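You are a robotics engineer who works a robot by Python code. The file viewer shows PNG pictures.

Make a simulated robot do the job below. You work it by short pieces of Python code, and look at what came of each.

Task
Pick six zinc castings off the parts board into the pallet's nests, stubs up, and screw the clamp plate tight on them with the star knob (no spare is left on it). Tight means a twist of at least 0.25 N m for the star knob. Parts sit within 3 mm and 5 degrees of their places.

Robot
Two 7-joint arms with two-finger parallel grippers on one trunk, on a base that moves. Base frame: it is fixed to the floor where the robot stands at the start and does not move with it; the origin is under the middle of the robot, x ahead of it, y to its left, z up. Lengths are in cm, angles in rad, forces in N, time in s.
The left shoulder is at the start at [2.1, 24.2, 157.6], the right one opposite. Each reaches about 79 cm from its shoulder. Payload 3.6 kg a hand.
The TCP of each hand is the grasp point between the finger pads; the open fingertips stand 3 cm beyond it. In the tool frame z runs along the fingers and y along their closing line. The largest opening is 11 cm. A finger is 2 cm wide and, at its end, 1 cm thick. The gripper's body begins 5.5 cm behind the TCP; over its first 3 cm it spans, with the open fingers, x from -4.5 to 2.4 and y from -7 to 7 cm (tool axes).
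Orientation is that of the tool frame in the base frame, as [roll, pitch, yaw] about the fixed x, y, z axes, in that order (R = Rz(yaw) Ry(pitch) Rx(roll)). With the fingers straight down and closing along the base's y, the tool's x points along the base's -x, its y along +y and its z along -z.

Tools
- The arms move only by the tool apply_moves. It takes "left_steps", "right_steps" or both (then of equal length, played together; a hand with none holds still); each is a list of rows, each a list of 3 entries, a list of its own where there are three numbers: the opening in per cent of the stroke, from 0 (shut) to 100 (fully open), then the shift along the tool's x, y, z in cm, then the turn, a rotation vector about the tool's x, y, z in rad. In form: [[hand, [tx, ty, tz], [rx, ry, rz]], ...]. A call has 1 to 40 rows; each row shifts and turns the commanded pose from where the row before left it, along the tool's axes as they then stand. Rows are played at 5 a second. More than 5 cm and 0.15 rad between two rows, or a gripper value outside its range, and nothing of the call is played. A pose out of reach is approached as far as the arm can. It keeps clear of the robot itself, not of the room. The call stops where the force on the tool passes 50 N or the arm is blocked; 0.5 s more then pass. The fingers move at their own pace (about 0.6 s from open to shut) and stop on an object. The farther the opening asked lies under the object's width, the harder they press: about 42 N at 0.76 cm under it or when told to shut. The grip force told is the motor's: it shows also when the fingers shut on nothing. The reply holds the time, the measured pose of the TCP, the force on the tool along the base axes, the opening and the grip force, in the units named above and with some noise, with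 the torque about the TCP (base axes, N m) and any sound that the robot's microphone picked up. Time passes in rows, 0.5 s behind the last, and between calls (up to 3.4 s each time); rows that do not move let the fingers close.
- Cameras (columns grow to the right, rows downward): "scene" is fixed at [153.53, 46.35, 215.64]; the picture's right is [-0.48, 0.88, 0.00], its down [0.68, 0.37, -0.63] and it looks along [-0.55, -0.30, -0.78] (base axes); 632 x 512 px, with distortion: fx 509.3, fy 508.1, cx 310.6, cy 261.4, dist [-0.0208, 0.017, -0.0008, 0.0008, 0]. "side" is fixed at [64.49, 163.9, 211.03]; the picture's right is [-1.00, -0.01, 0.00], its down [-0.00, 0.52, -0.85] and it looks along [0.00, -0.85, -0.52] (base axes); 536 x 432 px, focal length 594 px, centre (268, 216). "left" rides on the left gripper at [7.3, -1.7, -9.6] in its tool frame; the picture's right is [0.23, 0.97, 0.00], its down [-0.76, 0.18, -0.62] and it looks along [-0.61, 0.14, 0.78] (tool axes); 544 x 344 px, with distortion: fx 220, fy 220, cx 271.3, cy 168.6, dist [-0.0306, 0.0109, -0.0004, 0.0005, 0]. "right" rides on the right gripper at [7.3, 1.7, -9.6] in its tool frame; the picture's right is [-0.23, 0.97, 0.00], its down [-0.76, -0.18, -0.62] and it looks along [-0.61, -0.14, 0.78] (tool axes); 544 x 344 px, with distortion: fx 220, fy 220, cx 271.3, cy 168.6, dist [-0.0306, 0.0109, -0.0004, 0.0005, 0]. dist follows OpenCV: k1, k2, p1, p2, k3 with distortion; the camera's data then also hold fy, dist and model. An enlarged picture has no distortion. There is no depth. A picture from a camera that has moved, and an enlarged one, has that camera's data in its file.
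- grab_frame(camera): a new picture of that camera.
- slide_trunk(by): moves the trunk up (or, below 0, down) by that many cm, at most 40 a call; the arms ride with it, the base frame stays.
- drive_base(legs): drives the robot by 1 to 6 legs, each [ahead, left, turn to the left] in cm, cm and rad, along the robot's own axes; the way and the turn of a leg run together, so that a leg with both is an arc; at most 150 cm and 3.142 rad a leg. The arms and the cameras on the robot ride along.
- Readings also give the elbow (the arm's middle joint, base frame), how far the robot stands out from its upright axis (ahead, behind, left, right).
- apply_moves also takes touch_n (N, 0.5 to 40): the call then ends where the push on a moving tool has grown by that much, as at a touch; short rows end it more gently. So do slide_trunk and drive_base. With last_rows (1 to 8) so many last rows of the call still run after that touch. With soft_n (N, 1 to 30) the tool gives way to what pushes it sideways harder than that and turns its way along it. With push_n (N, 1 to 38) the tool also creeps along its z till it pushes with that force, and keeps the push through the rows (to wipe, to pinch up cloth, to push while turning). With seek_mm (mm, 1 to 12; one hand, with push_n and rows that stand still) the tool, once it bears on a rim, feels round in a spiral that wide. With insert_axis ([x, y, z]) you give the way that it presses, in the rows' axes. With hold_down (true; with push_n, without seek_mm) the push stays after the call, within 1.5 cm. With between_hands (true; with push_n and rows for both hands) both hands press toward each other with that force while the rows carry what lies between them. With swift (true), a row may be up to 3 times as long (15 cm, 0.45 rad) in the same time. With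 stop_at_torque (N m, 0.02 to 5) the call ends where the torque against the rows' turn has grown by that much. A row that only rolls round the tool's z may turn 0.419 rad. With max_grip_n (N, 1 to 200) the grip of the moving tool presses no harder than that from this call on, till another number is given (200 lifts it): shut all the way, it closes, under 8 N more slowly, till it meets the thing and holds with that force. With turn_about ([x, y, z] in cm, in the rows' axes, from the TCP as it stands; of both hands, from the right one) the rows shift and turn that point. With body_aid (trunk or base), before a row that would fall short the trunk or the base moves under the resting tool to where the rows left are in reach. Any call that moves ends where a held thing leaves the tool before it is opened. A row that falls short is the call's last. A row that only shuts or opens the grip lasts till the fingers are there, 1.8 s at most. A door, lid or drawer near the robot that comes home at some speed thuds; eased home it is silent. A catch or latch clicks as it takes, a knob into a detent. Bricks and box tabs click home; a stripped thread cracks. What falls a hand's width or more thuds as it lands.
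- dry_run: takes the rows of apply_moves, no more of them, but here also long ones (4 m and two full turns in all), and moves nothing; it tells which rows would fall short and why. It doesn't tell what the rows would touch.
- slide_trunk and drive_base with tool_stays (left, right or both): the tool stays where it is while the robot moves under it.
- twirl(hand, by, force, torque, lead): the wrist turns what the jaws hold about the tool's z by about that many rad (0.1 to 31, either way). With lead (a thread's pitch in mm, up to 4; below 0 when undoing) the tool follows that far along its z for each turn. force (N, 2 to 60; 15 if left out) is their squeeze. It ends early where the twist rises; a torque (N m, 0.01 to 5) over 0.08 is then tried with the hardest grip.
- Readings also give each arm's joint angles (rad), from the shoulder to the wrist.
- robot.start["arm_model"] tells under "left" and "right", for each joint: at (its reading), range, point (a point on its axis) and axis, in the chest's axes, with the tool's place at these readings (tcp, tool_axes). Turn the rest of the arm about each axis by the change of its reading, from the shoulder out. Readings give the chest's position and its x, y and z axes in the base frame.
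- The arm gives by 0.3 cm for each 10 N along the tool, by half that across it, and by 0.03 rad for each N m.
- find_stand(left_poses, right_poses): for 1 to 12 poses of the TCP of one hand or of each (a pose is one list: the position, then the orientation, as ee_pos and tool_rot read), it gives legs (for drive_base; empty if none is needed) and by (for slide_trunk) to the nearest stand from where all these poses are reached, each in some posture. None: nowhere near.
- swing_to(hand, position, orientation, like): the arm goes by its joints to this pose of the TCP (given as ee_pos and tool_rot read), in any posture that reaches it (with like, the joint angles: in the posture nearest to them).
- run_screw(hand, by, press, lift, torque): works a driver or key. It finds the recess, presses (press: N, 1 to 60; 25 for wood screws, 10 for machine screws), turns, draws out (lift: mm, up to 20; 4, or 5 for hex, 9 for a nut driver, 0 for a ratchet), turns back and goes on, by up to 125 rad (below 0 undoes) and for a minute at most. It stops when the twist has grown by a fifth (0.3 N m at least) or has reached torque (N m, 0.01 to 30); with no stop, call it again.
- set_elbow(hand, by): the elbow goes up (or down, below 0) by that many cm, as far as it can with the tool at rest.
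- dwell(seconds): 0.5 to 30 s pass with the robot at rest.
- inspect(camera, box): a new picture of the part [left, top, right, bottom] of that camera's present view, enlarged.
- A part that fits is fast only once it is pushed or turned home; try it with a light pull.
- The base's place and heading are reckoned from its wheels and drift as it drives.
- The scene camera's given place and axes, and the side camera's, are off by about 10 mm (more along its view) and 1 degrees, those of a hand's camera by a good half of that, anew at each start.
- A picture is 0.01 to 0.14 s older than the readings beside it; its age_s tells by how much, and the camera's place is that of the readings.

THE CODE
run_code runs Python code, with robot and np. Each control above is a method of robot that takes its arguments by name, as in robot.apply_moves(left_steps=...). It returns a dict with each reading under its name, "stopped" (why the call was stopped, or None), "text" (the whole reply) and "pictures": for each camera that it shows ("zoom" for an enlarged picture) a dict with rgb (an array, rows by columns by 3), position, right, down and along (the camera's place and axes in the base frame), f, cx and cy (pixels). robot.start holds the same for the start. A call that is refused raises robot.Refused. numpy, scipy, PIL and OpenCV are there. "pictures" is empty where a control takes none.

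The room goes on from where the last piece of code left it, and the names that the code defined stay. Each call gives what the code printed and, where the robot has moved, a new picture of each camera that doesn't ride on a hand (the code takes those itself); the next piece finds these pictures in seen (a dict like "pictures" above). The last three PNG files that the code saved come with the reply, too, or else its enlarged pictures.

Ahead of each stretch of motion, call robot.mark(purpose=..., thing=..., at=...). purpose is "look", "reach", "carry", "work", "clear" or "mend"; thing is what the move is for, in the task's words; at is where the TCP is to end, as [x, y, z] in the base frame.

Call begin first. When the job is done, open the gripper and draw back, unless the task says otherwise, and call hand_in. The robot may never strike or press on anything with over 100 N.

Request:
begin()

```text
The code runs in /workdir/runs/start0.
t: 0.0
left_ee_pos: [37.35, 29.49, 121.09]
left_tool_rot: [-3.141, 0.0, -3.14]
left_force: [0.4, 0.0, 0.0]
left_wrist_torque: [-0.03, -0.03, 0.01]
left_gripper_width: 11.0
left_grasp_force: 0.2
left_joint angles: [0.513, 0.883, -0.775, 1.897, 1.634, -2.002, 1.398]
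left_elbow: [14.28, 46.85, 139.83]
right_ee_pos: [28.13, -4.61, 121.49]
right_tool_rot: [-3.142, 0.0, -3.141]
right_force: [0.9, -0.2, -0.4]
right_wrist_torque: [0.04, -0.01, 0.0]
right_gripper_width: 11.01
right_grasp_force: 0.1
right_joint angles: [0.623, 0.326, -1.19, 2.021, 1.66, -2.419, 2.295]
right_elbow: [21.06, -31.83, 133.65]
trunk travel left (down, up): [-68.9, 7.4]
robot x, y, heading: [0.11, -0.0, 0.001]
stands out: [42.5, 27.0, 54.8, 38.0]
chest position: [0.06, -0.11, 157.57]
chest axes: [[1.0, 0.0, -0.0018], [0.0, 1.0, -0.0001], [0.0018, 0.0001, 1.0]]
at 0 s; pictures: scene, side
```

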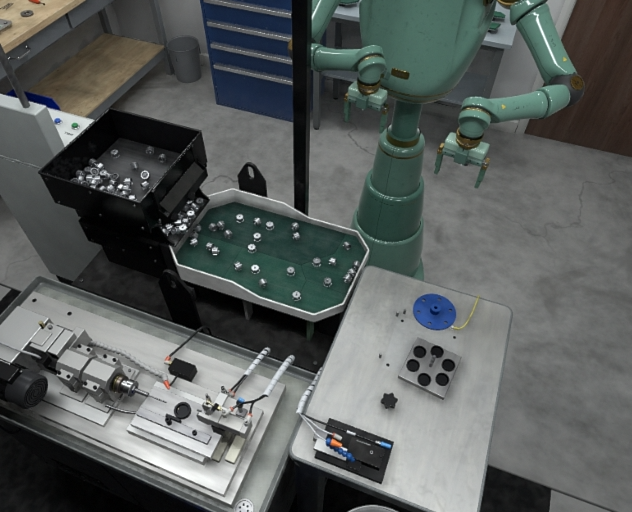

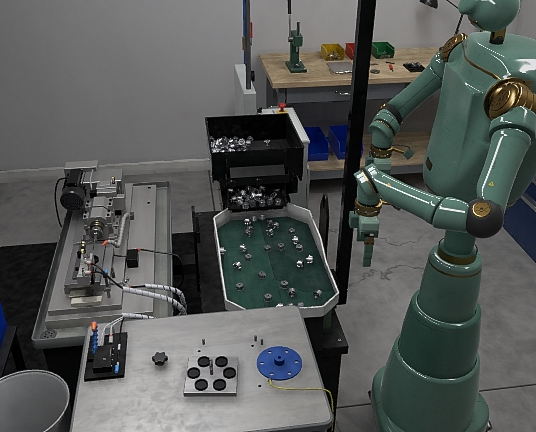

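```python
from PIL import Image
import cv2, json
print(robot.start.keys())
print(robot.start['arm_model'])
def sv(p,name):
    Image.fromarray(p['rgb']).save(name)
r=robot.inspect(camera='scene',box=[370,280,490,420]); z1=r['pictures']['zoom']; print({k:v for k,v in z1.items() if k!='rgb'}, z1['rgb'].shape); sv(z1,'a.png')
r=robot.inspect(camera='side',box=[140,320,320,410]); z2=r['pictures']['zoom']; sv(z2,'b.png')
r=robot.inspect(camera='scene',box=[170,180,380,330]); z3=r['pictures']['zoom']; sv(z3,'c.png')
```

```text
dict_keys(['stopped', 'text', 't', 'left_ee_pos', 'left_tool_rot', 'left_force', 'left_wrist_torque', 'left_gripper_width', 'left_grasp_force', 'left_joint angles', 'left_elbow', 'right_ee_pos', 'right_tool_rot', 'right_force', 'right_wrist_torque', 'right_gripper_width', 'right_grasp_force', 'right_joint angles', 'right_elbow', 'trunk travel left (down, up)', 'robot x, y, heading', 'stands out', 'chest position', 'chest axes', 'pictures', 'arm_model'])
{'left': {'at': [0.51348, 0.88279, -0.77528, 1.897, 1.63363, -2.00137, 1.39749], 'range': [[-1.15192, 2.96706], [-0.40143, 2.56563], [-2.56563, 2.56563], [0.03491, 2.51327], [-2.86234, 2.86234], [-2.86234, 2.86234], [-3.00197, 3.00197]], 'point': [[1.95, 17.35, 0.03], [1.95, 24.15, 0.03], [4.87, 31.38, -5.15], [14.28, 46.96, -17.57], [22.8, 42.52, -18.63], [37.31, 29.42, -17.38], [37.31, 29.43, -22.88]], 'axis': [[0.0, -1.0, -0.0001], [0.8709, -0.0001, 0.4914], [-0.3121, -0.7726, 0.5529], [-0.3384, -0.4534, -0.8245], [-0.7409, 0.6686, -0.0635], [-0.8535, -0.1503, 0.499], [-0.0013, -0.0004, 1.0]], 'slides': [False, False, False, False, False, False, False], 'tcp': [37.33, 29.43, -36.38], 'tool_axes': [[-1.0, -0.0009, -0.0013], [-0.0009, 1.0, 0.0004], [0.0013, 0.0004, -1.0]]}, 'right': {'at': [0.62326, 0.3269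, -1.19031, 2.02092, 1.65981, -2.4185, 2.29581], 'range': [[-1.15192, 2.96706], [-0.40143, 2.56563], [-2.56563, 2.56563], [0.03491, 2.51327], [-2.86234, 2.86234], [-2.86234, 2.86234], [-3.00197, 3.00197]], 'point': [[1.95, -17.39, 0.02], [1.95, -24.19, 0.02], [7.13, -27.19, -7.17], [20.59, -31.64, -24.04], [24.38, -22.78, -23.21], [28.05, -4.54, -17.1], [28.06, -4.55, -22.6]], 'axis': [[0.0, -1.0, -0.0001], [-0.8118, 0.0001, -0.584], [0.5531, -0.321, -0.7688], [0.6841, -0.3517, 0.639], [0.1875, 0.9314, 0.3119], [0.6492, 0.5736, -0.4996], [0.0012, -0.0004, -1.0]], 'slides': [False, False, False, False, False, False, False], 'tcp': [28.07, -4.55, -36.1], 'tool_axes': [[-1.0, 0.0007, -0.0012], [0.0007, 1.0, -0.0004], [0.0012, -0.0004, -1.0]]}}
{'position': array([153.53,  46.35, 215.64]), 'right': array([-0.4788,  0.8779,  0.    ]), 'down': array([ 0.6809,  0.3714, -0.6312]), 'along': array([-0.5541, -0.3022, -0.7756]), 'f': 1845.1, 'cx': -117.7, 'cy': -67.8, 'age_s': 0.03} (511, 632, 3)
at 0 s; pictures: a.png, b.png, c.png
```

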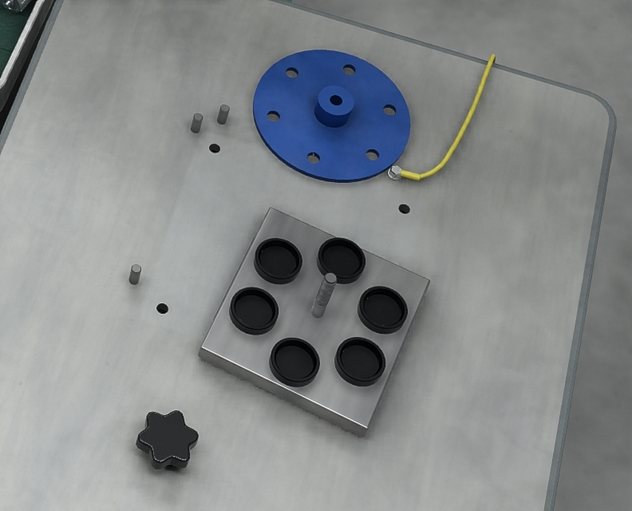

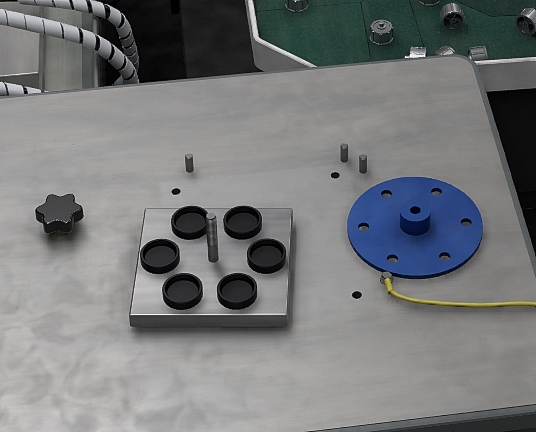

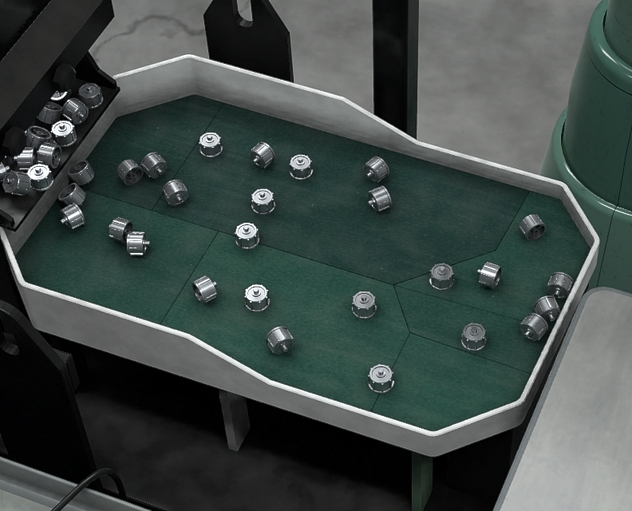

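```python
def zoom(cam,box,name=None):
    r=robot.inspect(camera=cam,box=box); z=r['pictures']['zoom']
    if name: sv(z,name)
    return z
z4=zoom('scene',[270,235,370,316],'a.png')
z5=zoom('scene',[200,195,300,276],'b.png')
z6=zoom('side',[210,205,340,315],'c.png')
```

```text
at 0 s; pictures: a.png, b.png, c.png
```

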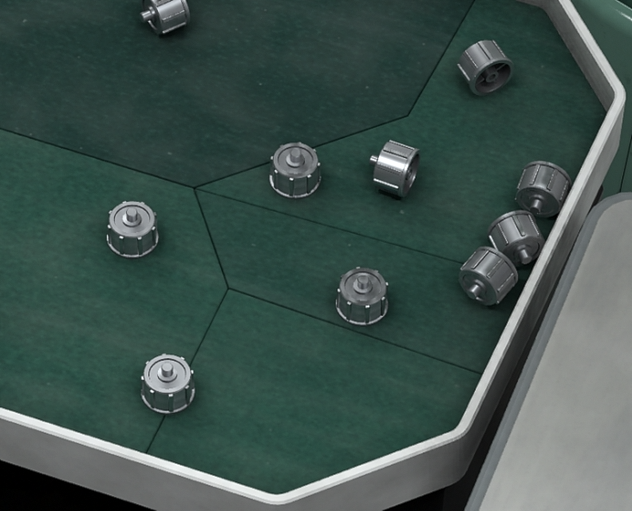

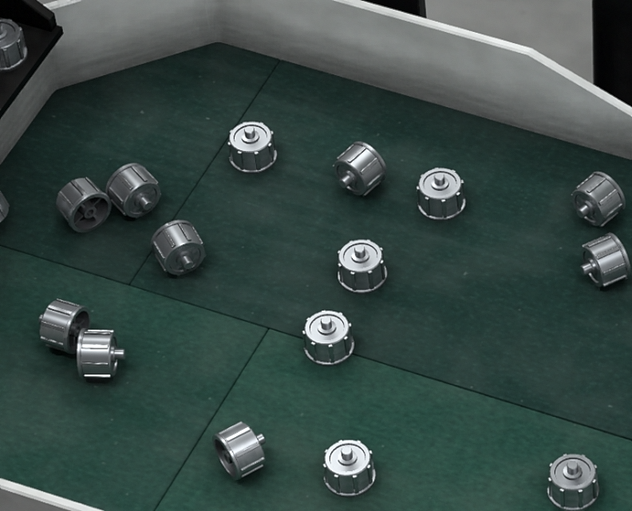

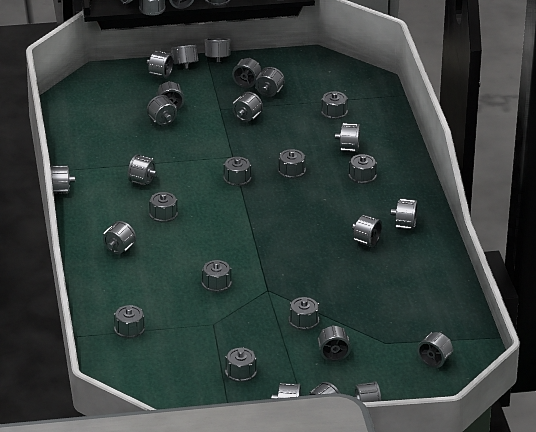

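```python
def grab(cam,name=None,sc=2):
    r=robot.grab_frame(camera=cam); p=r['pictures'][cam]
    if name: Image.fromarray(cv2.resize(p['rgb'],None,fx=sc,fy=sc,interpolation=cv2.INTER_CUBIC)).save(name)
    return p
L0=grab('left','a.png'); R0=grab('right','b.png')
for p in (L0,R0): print({k:v for k,v in p.items() if k!='rgb'})
S0=robot.start['pictures']['scene'];D0=robot.start['pictures']['side']
for p in (S0,D0): print({k:v for k,v in p.items() if k!='rgb'})
```

```text
{'position': array([ 30.13,  27.74, 130.7 ]), 'right': array([-2.273e-01,  9.738e-01,  8.000e-04]), 'down': array([0.7617, 0.1773, 0.6233]), 'along': array([ 0.6068,  0.1423, -0.7821]), 'f': 220.0, 'cx': 271.3, 'cy': 168.6, 'fy': 220.0, 'dist': array([-0.0306,  0.0109, -0.0004,  0.0005,  0.    ]), 'model': 'radial', 'age_s': 0.039}
{'position': array([ 20.96,  -2.76, 131.04]), 'right': array([ 2.282e-01,  9.736e-01, -8.000e-04]), 'down': array([ 0.7619, -0.1781,  0.6227]), 'along': array([ 0.6061, -0.1427, -0.7825]), 'f': 220.0, 'cx': 271.3, 'cy': 168.6, 'fy': 220.0, 'dist': array([-0.0306,  0.0109, -0.0004,  0.0005,  0.    ]), 'model': 'radial', 'age_s': 0.048}
{'position': array([153.53,  46.35, 215.64]), 'right': array([-0.4788,  0.8779,  0.    ]), 'down': array([ 0.6809,  0.3714, -0.6312]), 'along': array([-0.5541, -0.3022, -0.7756]), 'f': 509.3, 'cx': 310.6, 'cy': 261.4, 'fy': 508.1, 'dist': array([-0.0208,  0.017 , -0.0008,  0.0008,  0.    ]), 'model': 'radial', 'age_s': 0.03}
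{'position': array([ 64.49, 163.9 , 211.03]), 'right': array([-1.    , -0.0055,  0.    ]), 'down': array([-0.0029,  0.523 , -0.8523]), 'along': array([ 0.0047, -0.8523, -0.523 ]), 'f': 593.5, 'cx': 268.0, 'cy': 216.0, 'age_s': 0.041}
at 0 s; pictures: a.png, b.png
```

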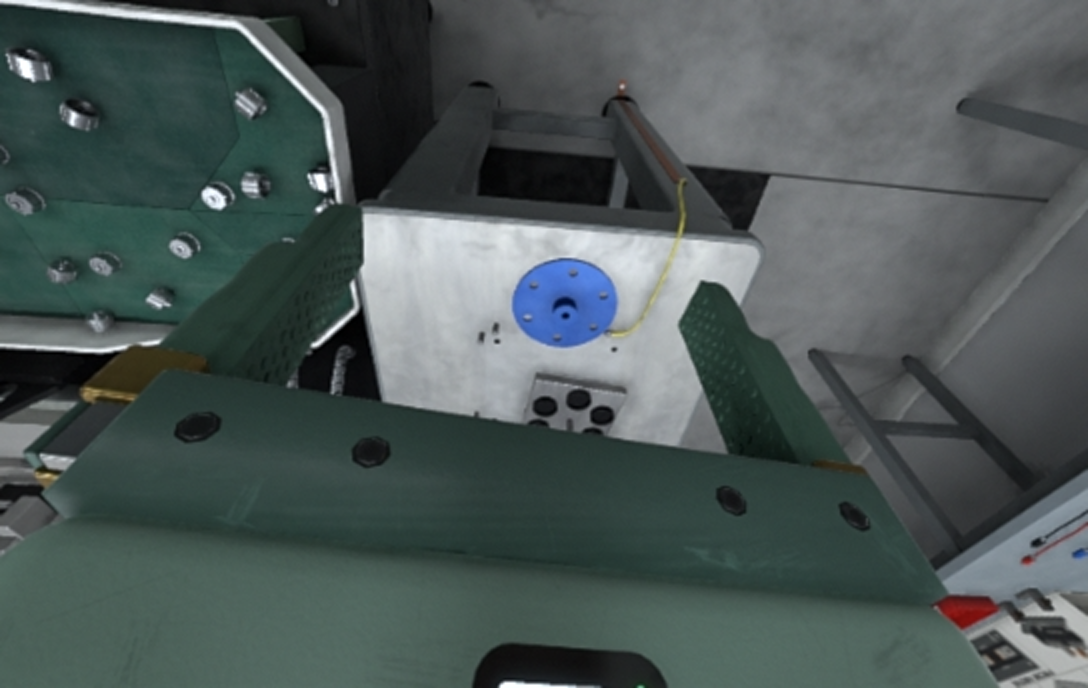

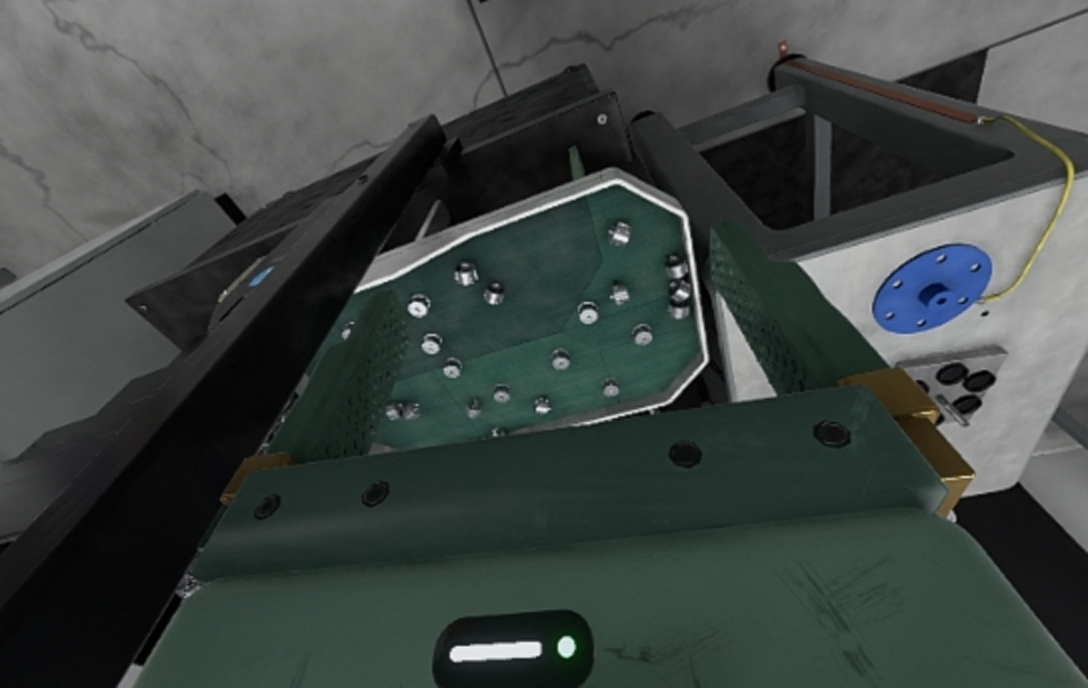

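```python
from scipy.spatial.transform import Rotation as Rot
from scipy.optimize import least_squares
def Kmat(p): return np.array([[p['f'],0,p['cx']],[0,p.get('fy',p['f']),p['cy']],[0,0,1.]])
def Rc(p):
    R=np.array([p['right'],p['down'],p['along']],float).T
    u,s,vt=np.linalg.svd(R); return u@vt
def nrm(p,uv):
    d=p.get('dist',None)
    x=cv2.undistortPoints(np.array(uv,float).reshape(-1,1,2),Kmat(p),None if d is None else np.array(d,float)).reshape(-1,2)
    return x
def ray(p,uv):
    x=nrm(p,uv)[0]; v=Rc(p)@np.array([x[0],x[1],1]); return np.array(p['position'],float),v/np.linalg.norm(v)
def proj(p,X):
    X=np.array(X,float).reshape(-1,3); c=(X-np.array(p['position']))@Rc(p)
    d=p.get('dist',None)
    return cv2.projectPoints(c,np.zeros(3),np.zeros(3),Kmat(p),np.zeros(5) if d is None else np.array(d,float))[0].reshape(-1,2)
def tri(obs):
    A=np.zeros((3,3));b=np.zeros(3);rs=[]
    for p,uv in obs:
        o,d=ray(p,uv);M=np.eye(3)-np.outer(d,d);A+=M;b+=M@o;rs.append((o,M))
    X=np.linalg.solve(A,b); return X.round(2),[round(float(np.linalg.norm(M@(X-o))),2) for o,M in rs]
def onz(p,uv,z):
    o,d=ray(p,uv); return (o+d*(z-o[2])/d[2]).round(3)
print('stud top',tri([(z1,(331,278)),(z2,(211.5,216))]))
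print('hub top',tri([(z1,(336,100)),(z2,(415,210)),(L0,(565/2,315/2)),(R0,(943/2,300/2))]))
print('knob top',tri([(z1,(167,435)),(z2,(59,208))]))
print('cast A',tri([(z4,(362,280)),(z6,(240,354)),(R0,(643/2,336/2))]))
print('cast B',tri([(z4,(295,154)),(z6,(304,303)),(R0,(588/2,313/2)),(L0,(214/2,197/2))]))
za=zoom('scene',[395,333,475,398],'a.png')
zb=zoom('scene',[400,283,480,348],'b.png')
zc=zoom('side',[140,335,250,410],'c.png')
```

```text
stud top (array([79.91, 44.45, 92.29]), [1.33, 1.33])
hub top (array([60.7 , 38.23, 86.68]), [1.29, 1.4, 0.64, 0.11])
knob top (array([95.19, 38.46, 87.5 ]), [1.64, 1.64])
cast A (array([63.57,  2.84, 81.  ]), [1.74, 2.0, 0.73])
cast B (array([57.49, -4.62, 81.  ]), [1.56, 2.33, 0.45, 0.82])
at 0 s; pictures: a.png, b.png, c.png
```

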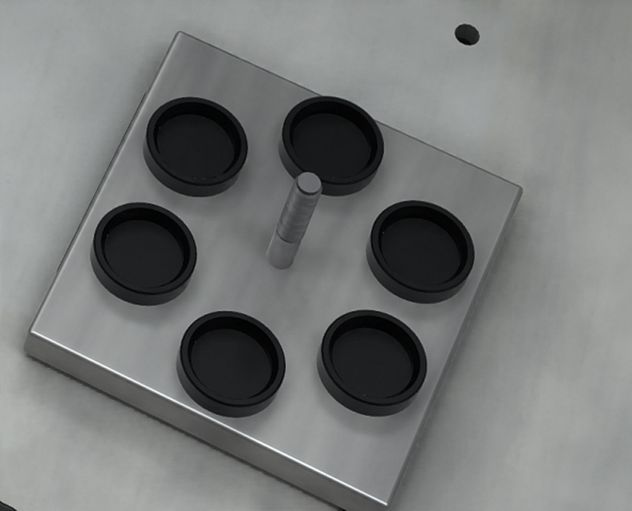

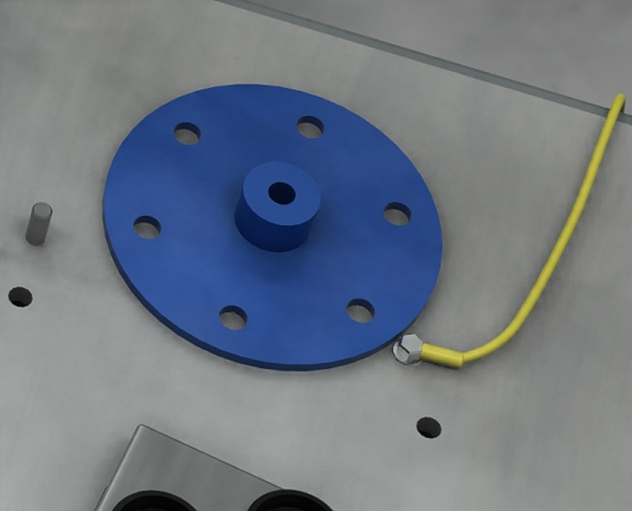

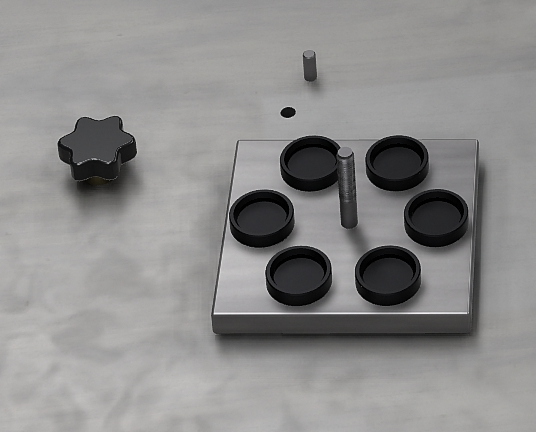

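```python
zl1=zoom('left',[215,115,375,225],'a.png')
zl2=zoom('left',[0,20,200,180],'b.png')
zr1=zoom('right',[190,100,370,220],'c.png')
for p in (zl1,zl2,zr1): print({k:v for k,v in p.items() if k!='rgb'},p['rgb'].shape)
```

```text
{'position': array([ 30.13,  27.74, 130.7 ]), 'right': array([-2.273e-01,  9.738e-01,  8.000e-04]), 'down': array([0.7617, 0.1773, 0.6233]), 'along': array([ 0.6068,  0.1423, -0.7821]), 'f': 686.2, 'cx': 197.2, 'cy': 168.2, 'age_s': 0.039} (346, 544, 3)
{'position': array([ 30.13,  27.74, 130.7 ]), 'right': array([-2.273e-01,  9.738e-01,  8.000e-04]), 'down': array([0.7617, 0.1773, 0.6233]), 'along': array([ 0.6068,  0.1423, -0.7821]), 'f': 465.3, 'cx': 605.3, 'cy': 320.5, 'age_s': 0.039} (346, 544, 3)
{'position': array([ 20.96,  -2.76, 131.04]), 'right': array([ 2.282e-01,  9.736e-01, -8.000e-04]), 'down': array([ 0.7619, -0.1781,  0.6227]), 'along': array([ 0.6061, -0.1427, -0.7825]), 'f': 628.9, 'cx': 246.9, 'cy': 197.5, 'age_s': 0.048} (346, 544, 3)
at 0 s; pictures: a.png, b.png, c.png
```

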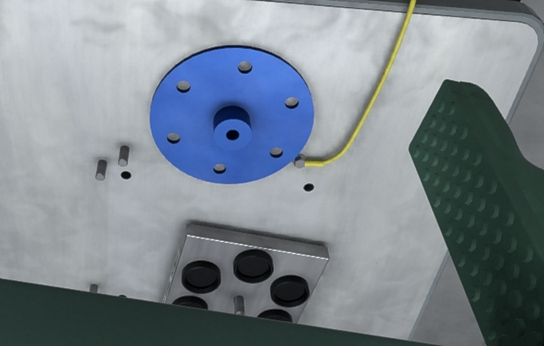

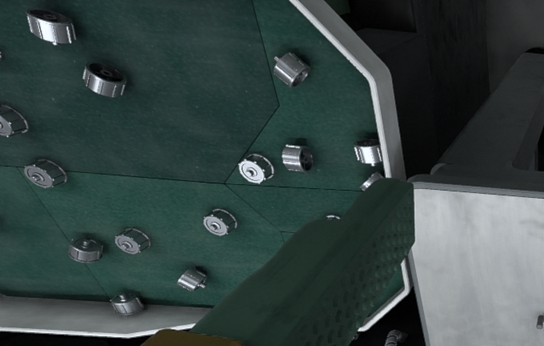

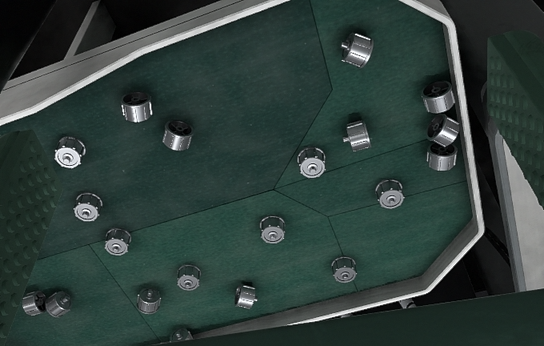

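```python
zr2=zoom('right',[400,110,544,220],'a.png')
zg1=zoom('scene',[410,115,510,196],'b.png')
zg2=zoom('side',[320,190,420,271],'c.png')
```

```text
at 0 s; pictures: a.png, b.png, c.png
```

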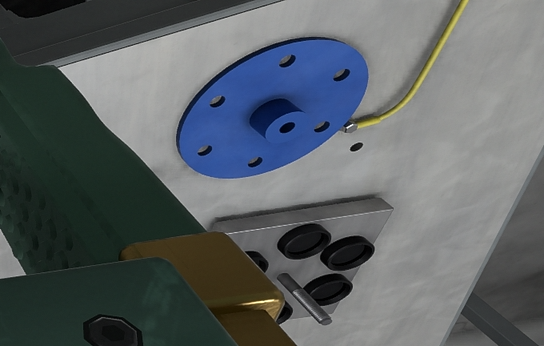

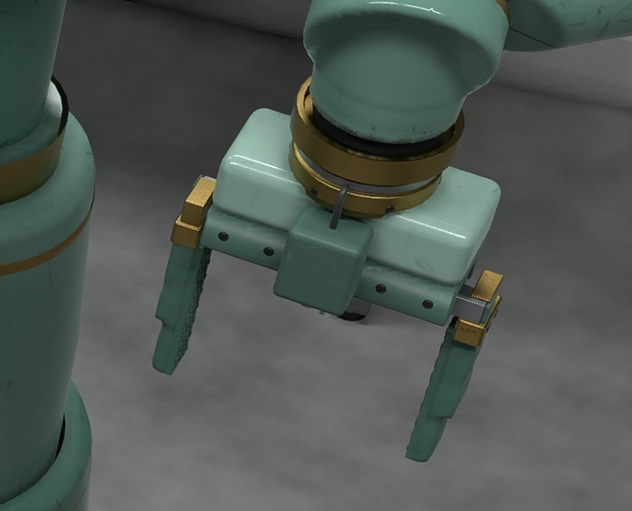

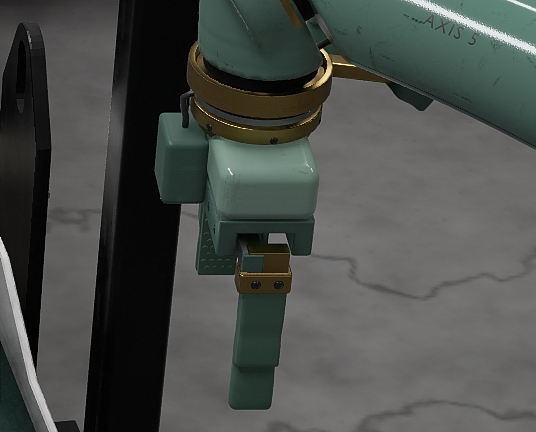

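```python
np.set_printoptions(precision=3,suppress=True,linewidth=160)
obs0={
'hub':[('scene',zb,(281.5,192.5)),('side',z2,(415,210)),('left',zl1,(232.5,134.5)),('right',zr2,(287,127.5))],
'stud':[('scene',za,(308.5,183)),('side',zc,(345.5,151.5)),('right',zr2,(327,321))],
'h1':[('scene',zb,(428.5,427.5)),('side',z2,(356.5,295)),('left',zl1,(308.5,187.5)),('right',zr2,(356,147))],
'h2':[('scene',zb,(20,297)),('side',z2,(334.5,175)),('left',zl1,(126,175))],
'h3':[('scene',z1,(162.5,308.5)),('side',zc,(288,112.5))],
'knob':[('scene',z1,(167,435)),('side',zc,(96,138))],
'A':[('scene',z4,(362,280)),('side',z6,(240,354)),('right',zr1,(391,198.5))],
'B':[('scene',z4,(295.5,154)),('side',z6,(304,303)),('right',zr1,(312.5,167)),('left',zl2,(250,173.5))],
'C':[('scene',z4,(133,212)),('side',z6,(216.5,266)),('right',zr1,(273,234.5)),('left',zl2,(216,226))],
'D':[('scene',z4,(167,367)),('side',z6,(129,311)),('right',zr1,(345,274))],
'E':[('scene',z5,(349,451)),('side',z6,(163,197)),('right',zr1,(188,283.5)),('left',zl2,(127,244))],
'F':[('scene',z5,(326.5,322)),('side',z6,(237.5,162)),('right',zr1,(116,246)),('left',zl2,(38,177))],
'G':[('scene',z5,(360,250)),('side',z6,(291.5,154)),('right',zr1,(85,212))],
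'H':[('scene',z5,(440,179)),('side',z6,(364,160)),('right',zr1,(66,157.5))],
'I':[('scene',z5,(250,131)),('side',z6,(335,96))],
'j1':[('scene',z4,(195,187)),('side',z6,(268,291.5)),('right',zr1,(274,189)),('left',zl2,(224.5,183))],
'j2':[('scene',z4,(228,288.5)),('side',z6,(213.5,324.5)),('right',zr1,(328.5,216))],
'n0':[('scene',za,(333,140)),('side',zc,(436.5,212)),('left',zl1,(253,266)),('right',zr2,(305,242))],
'n1':[('scene',za,(197,141)),('side',zc,(397.5,157.5)),('left',zl1,(201,277))],
'n2':[('scene',za,(145,248)),('side',zc,(311,157.5))],
'n3':[('scene',za,(232.5,358)),('side',zc,(262,212))],
'n4':[('scene',za,(374,357)),('side',zc,(298.5,269))],
'n5':[('scene',za,(422,246)),('side',zc,(388.5,269)),('left',zl1,(289.5,291.5)),('right',zr2,(350,254))],
'pc0':[('scene',za,(179,32)),('side',zc,(478,140))],
'pc1':[('scene',za,(522,187)),('side',zc,(473,313))],
'pc2':[('scene',za,(387,505)),('side',zc,(212,313))],
'pc3':[('scene',za,(30,333)),('side',zc,(238,140))],
}
lp=np.array(robot.start['left_ee_pos'])
known=[('scene',zg1,(163,372),lp+[0.9,-6,-3]),('scene',zg1,(416,459),lp+[0.9,6,-3]),('side',zg2,(250,409),lp+[0,6.45,-3])]
def corr(p,c):
    q=dict(p);R=Rc(p);q['position']=np.array(p['position'])+R@c[:3];R2=R@Rot.from_rotvec(c[3:]).as_matrix()
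    q['right'],q['down'],q['along']=R2.T;return q
cams=['scene','side','left','right'];names=list(obs0)
sig={'scene':[1,1,1.5,.017,.017,.017],'side':[1,1,1.5,.017,.017,.017],'left':[.4,.4,.5,.008,.008,.008],'right':[.4,.4,.5,.008,.008,.008]}
X0=np.array([tri([(p,uv) for _,p,uv in obs0[n]])[0] for n in names])
def res(v):
    C={c:v[6*i:6*i+6] for i,c in enumerate(cams)};X=v[24:].reshape(-1,3);r=[]
    for c in cams: r+=list(C[c]/sig[c])
    for n,x in zip(names,X):
        for c,p,uv in obs0[n]: r+=list((proj(corr(p,C[c]),x)[0]-uv)/0.8)
    for c,p,uv,x in known: r+=list((proj(corr(p,C[c]),x)[0]-uv)/3)
    P=dict(zip(names,X))
    for grp in (['h1','h2','h3'],['n%d'%i for i in range(6)],['pc%d'%i for i in range(4)]):
        z=np.array([P[g][2] for g in grp]); r+=list((z-z.mean())/0.03)
    return np.array(r)
s=least_squares(res,np.r_[np.zeros(24),X0.ravel()])
CAL={c:s.x[6*i:6*i+6] for i,c in enumerate(cams)};P0=dict(zip(names,s.x[24:].reshape(-1,3)))
print(s.cost,len(s.fun));print(CAL)
cov=np.linalg.inv(s.jac.T@s.jac);sd=np.sqrt(np.diag(cov))
for i,n in enumerate(names): print(n,P0[n],sd[24+3*i:27+3*i])
```

```text
37.443675202734546 203
{'scene': array([ 0.462,  1.125, -0.463,  0.004, -0.007, -0.017]), 'side': array([-0.563,  0.471,  2.179,  0.009,  0.016, -0.002]), 'left': array([ 0.332, -0.229, -0.352, -0.006,  0.001, -0.001]), 'right': array([-0.122, -0.134, -1.057, -0.003, -0.   , -0.008])}
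hub [59.764 37.897 87.574] [0.202 0.164 0.219]
stud [78.693 43.659 92.437] [0.268 0.217 0.22 ]
h1 [65.346 46.373 85.177] [0.228 0.196 0.235]
h2 [67.617 30.67  85.171] [0.232 0.181 0.236]
h3 [83.255 33.01  85.149] [0.294 0.232 0.238]
knob [93.895 37.737 87.585] [0.341 0.264 0.263]
A [62.643  2.387 81.72 ] [0.252 0.225 0.256]
B [56.94  -4.787 81.817] [0.25  0.244 0.258]
C [ 64.764 -10.309  81.8  ] [0.284 0.275 0.266]
D [72.538 -3.623 81.715] [0.296 0.263 0.268]
E [ 69.921 -21.264  81.79 ] [0.325 0.328 0.28 ]
F [ 62.817 -27.442  81.677] [0.32  0.35  0.284]
G [ 57.445 -28.792  81.755] [0.312 0.354 0.286]
H [ 50.461 -27.912  81.696] [0.296 0.348 0.285]
I [ 52.766 -39.531  81.734] [0.345 0.414 0.311]
j1 [60.138 -9.245 79.734] [0.27  0.269 0.272]
j2 [65.191 -4.238 79.673] [0.275 0.256 0.272]
n0 [73.667 43.621 87.659] [0.252 0.207 0.232]
n1 [76.162 39.35  87.67 ] [0.261 0.207 0.233]
n2 [81.154 39.366 87.682] [0.281 0.222 0.234]
n3 [83.597 43.658 87.677] [0.292 0.236 0.235]
n4 [81.118 47.95  87.688] [0.284 0.237 0.235]
n5 [76.142 47.932 87.679] [0.264 0.223 0.234]
pc0 [71.614 36.985 86.758] [0.245 0.194 0.236]
pc1 [71.456 50.269 86.753] [0.25  0.219 0.237]
pc2 [85.661 50.289 86.783] [0.305 0.256 0.241]
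pc3 [85.739 37.042 86.761] [0.302 0.235 0.24 ]
at 0 s; pictures: none, as the robot has not moved
```

```python
zd=zoom('right',[270,110,340,185],None)
def big(p,name,box=None,sc=2):
    im=p['rgb']
    if box is not None: im=im[box[1]:box[3],box[0]:box[2]]
    Image.fromarray(cv2.resize(im,None,fx=sc,fy=sc,interpolation=cv2.INTER_CUBIC)).save(name)
big(zd,'a.png'); print(zd['f'],zd['cx'],zd['cy'])
ze=zoom('side',[270,220,536,432],None); big(ze,'b.png')
zf=zoom('scene',[220,130,530,380],None); big(zf,'c.png')
```

```text
1010.2 116.7 270.1
at 0 s; pictures: a.png, b.png, c.png
```

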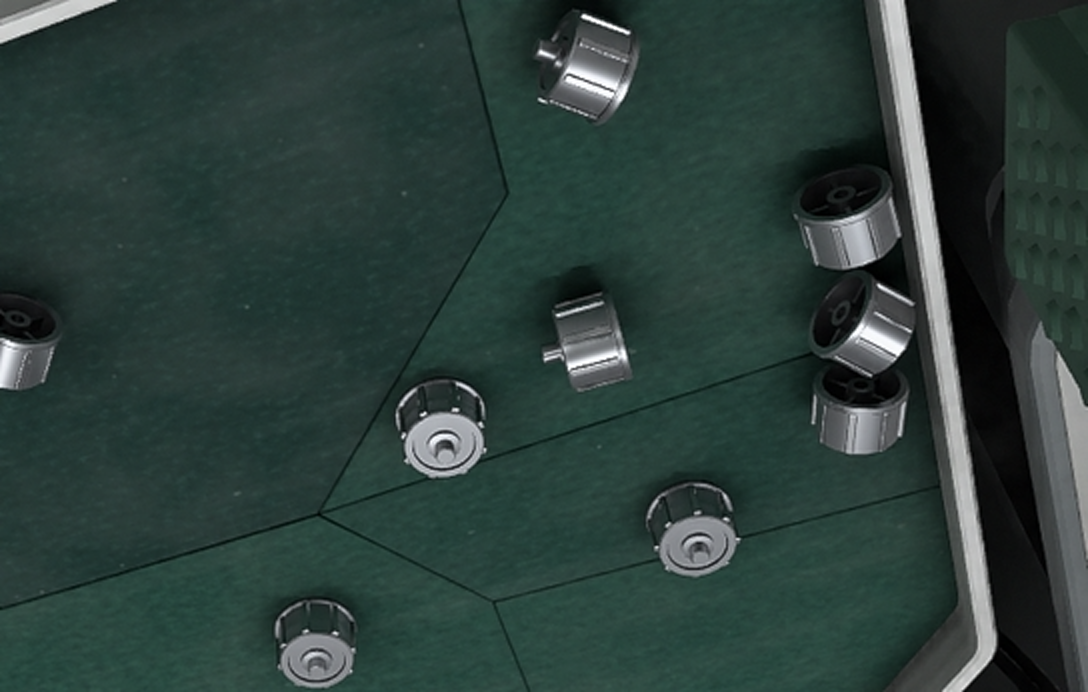

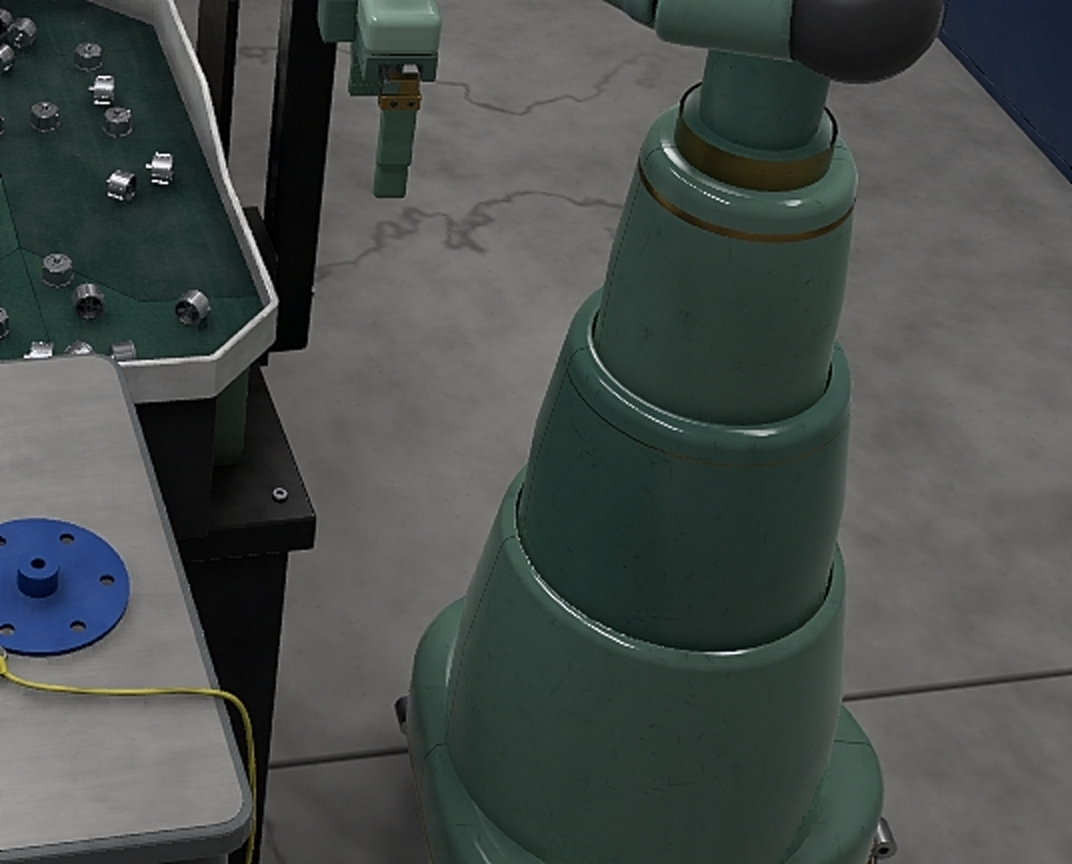

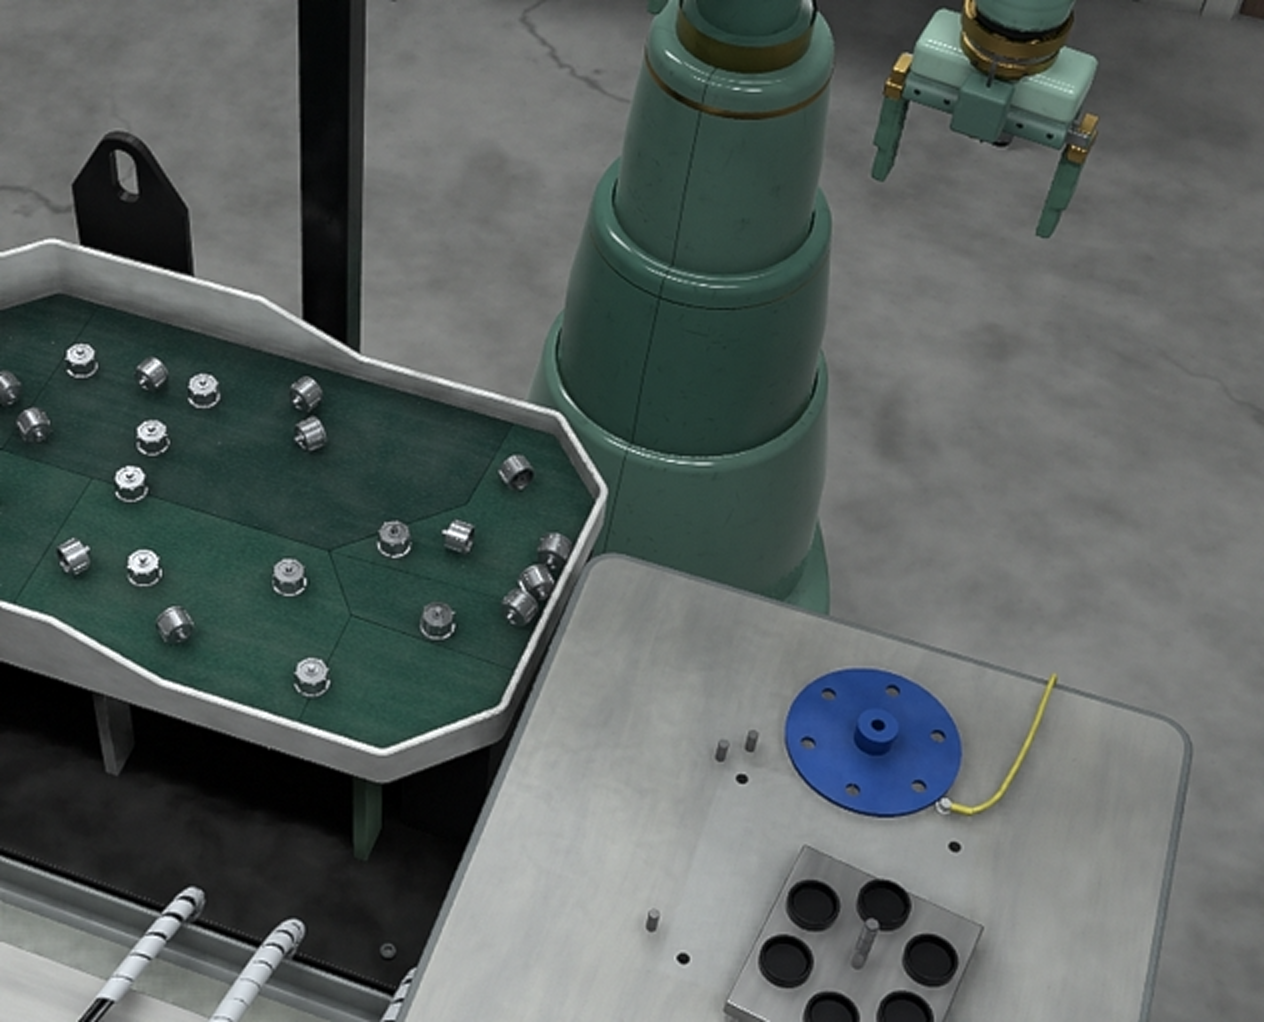

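```python
cS=lambda p:corr(p,CAL['scene']); cD=lambda p:corr(p,CAL['side']); cL=lambda p:corr(p,CAL['left']); cR=lambda p:corr(p,CAL['right'])
print('table corners',[onz(cS(S0),uv,85.15) for uv in [(368,265),(513,306),(290,457),(480,511)]])
print('board corner',tri([(cS(zf),(558/2,411/2)),(cD(ze),(277/2,302/2))]),tri([(cS(zf),(605/2,490/2)),(cD(ze),(215/2,360/2))]))
print('board rim',[onz(cS(zf),np.array(uv)/2,82) for uv in [(558,411),(605,490),(502,708),(385,752),(160,680),(360,357)]])
print('feeder bolt',tri([(cD(ze),(280/2,494/2)),(cR(R0),(602/2,119/2))]))
print('feeder corner',tri([(cD(ze),(314/2,514/2)),(cR(R0),(615/2,95/2))]))
# post: vertical lines
def vline(obs):
    A=[];b=[]
    for p,uv in obs:
        o,d=ray(p,uv);n=np.array([-d[1],d[0]]);n/=np.linalg.norm(n);A.append(n);b.append(n@o[:2])
    return np.linalg.lstsq(np.array(A),np.array(b),rcond=None)[0]
print('post',vline([(cS(zf),(332/2,150/2)),(cD(ze),(300/2,150/2))]))
print('leg foot',onz(cL(L0),(480/2,92/2),0),onz(cL(L0),(620/2,106/2),0),onz(cR(R0),(785/2,75/2),0),onz(cR(R0),(643/2,124/2),0))
dn=[np.pi,0,np.pi]
def ps(p,z): return [p[0],p[1],z]+dn
for nm,kw in {
 'left all':dict(left_poses=[ps(P0[k],83.5) for k in 'ABCDEF']+[ps(P0['n3'],91),ps(P0['knob'],89),ps(P0['hub'],89)]),
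 'split':dict(right_poses=[ps(P0[k],83.5) for k in 'ABCDEF']+[ps(P0['n3'],91),ps(P0['n4'],91)],left_poses=[ps(P0['knob'],89),ps(P0['hub'],89),ps(P0['stud'],100)]),
 'left table':dict(left_poses=[ps(P0['knob'],89),ps(P0['hub'],89),ps(P0['stud'],100)]),
 'left cast':dict(left_poses=[ps(P0[k],83.5) for k in 'ABCDEF']+[ps(P0['n3'],91)]),
 'right cast':dict(right_poses=[ps(P0[k],83.5) for k in 'ABCDEF']+[ps(P0['n3'],91)]),
}.items():
    r=robot.find_stand(**kw); print(nm,r if r is None else r['text'])
```

```text
table corners [array([53.039, 12.277, 85.15 ]), array([45.503, 58.385, 85.15 ]), array([119.243,  22.186,  85.15 ]), array([107.851,  67.807,  85.15 ])]
board corner (array([38.38,  1.29, 82.09]), [0.04, 0.04]) (array([44.33,  8.7 , 81.83]), [0.0, 0.0])
board rim [array([38.259,  1.237, 82.   ]), array([44.476,  8.755, 82.   ]), array([68.784, 11.445, 82.   ]), array([76.89 ,  5.525, 82.   ]), array([ 79.806, -13.169,  82.   ]), array([ 41.189, -17.1  ,  82.   ])]
feeder bolt (array([36.82,  2.1 , 61.01]), [0.11, 0.11])
feeder corner (array([34.07,  4.41, 60.8 ]), [0.14, 0.14])
post [ 33.254 -24.486]
leg foot [54.908 16.985  0.   ] [49.631 54.256  0.   ] [51.097 54.472  0.   ] [55.099 17.105  0.   ]
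left all legs: [[15.0, 22.5, 0.0], [0.0, 0.0, -1.047]]
by: -60.0
split legs: None
by: None
left table legs: [[22.5, 37.5, 0.0], [0.0, 0.0, -1.047]]
by: -30.0
left cast legs: [[15.0, 22.5, 0.0], [0.0, 0.0, -1.047]]
by: -60.0
right cast legs: [[22.5, 30.0, 0.0], [0.0, 0.0, 0.524]]
by: -40.0
at 0 s; pictures: scene, side
```

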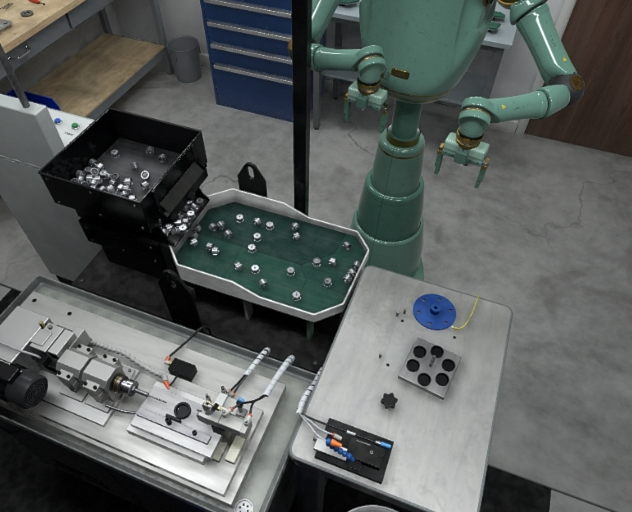

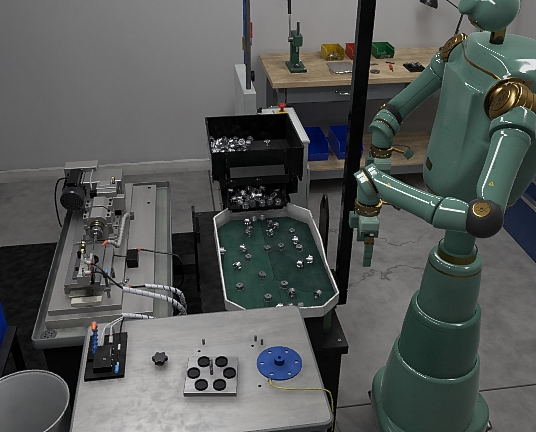

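```python
zh=zoom('side',[360,310,510,432]); 
im=cv2.resize(zh['rgb'],None,fx=2,fy=2,interpolation=cv2.INTER_CUBIC)
def circ(c,r,n=72): 
    a=np.linspace(0,2*np.pi,n,endpoint=False); return np.c_[c[0]+r*np.cos(a),c[1]+r*np.sin(a),np.full(n,c[2])]
def dots(im,p,X,col,sc=2,rad=1):
    for u in proj(p,X):
        if abs(u).max()<5000: cv2.circle(im,(int(round(((u[0]+.5)*sc-.5)*16)),int(round(((u[1]+.5)*sc-.5)*16))),rad*16,col,-1,cv2.LINE_AA,4)
dots(im,cD(zh),circ([0,0,20],27),(255,0,0));dots(im,cD(zh),circ([0,0,3],27),(255,255,0))
Image.fromarray(im).save('a.png')
zi=zoom('left',[170,25,390,135]);big(zi,'b.png')
zj=zoom('right',[200,0,544,140]);big(zj,'c.png')
```

```text
at 0 s; pictures: a.png, b.png, c.png
```

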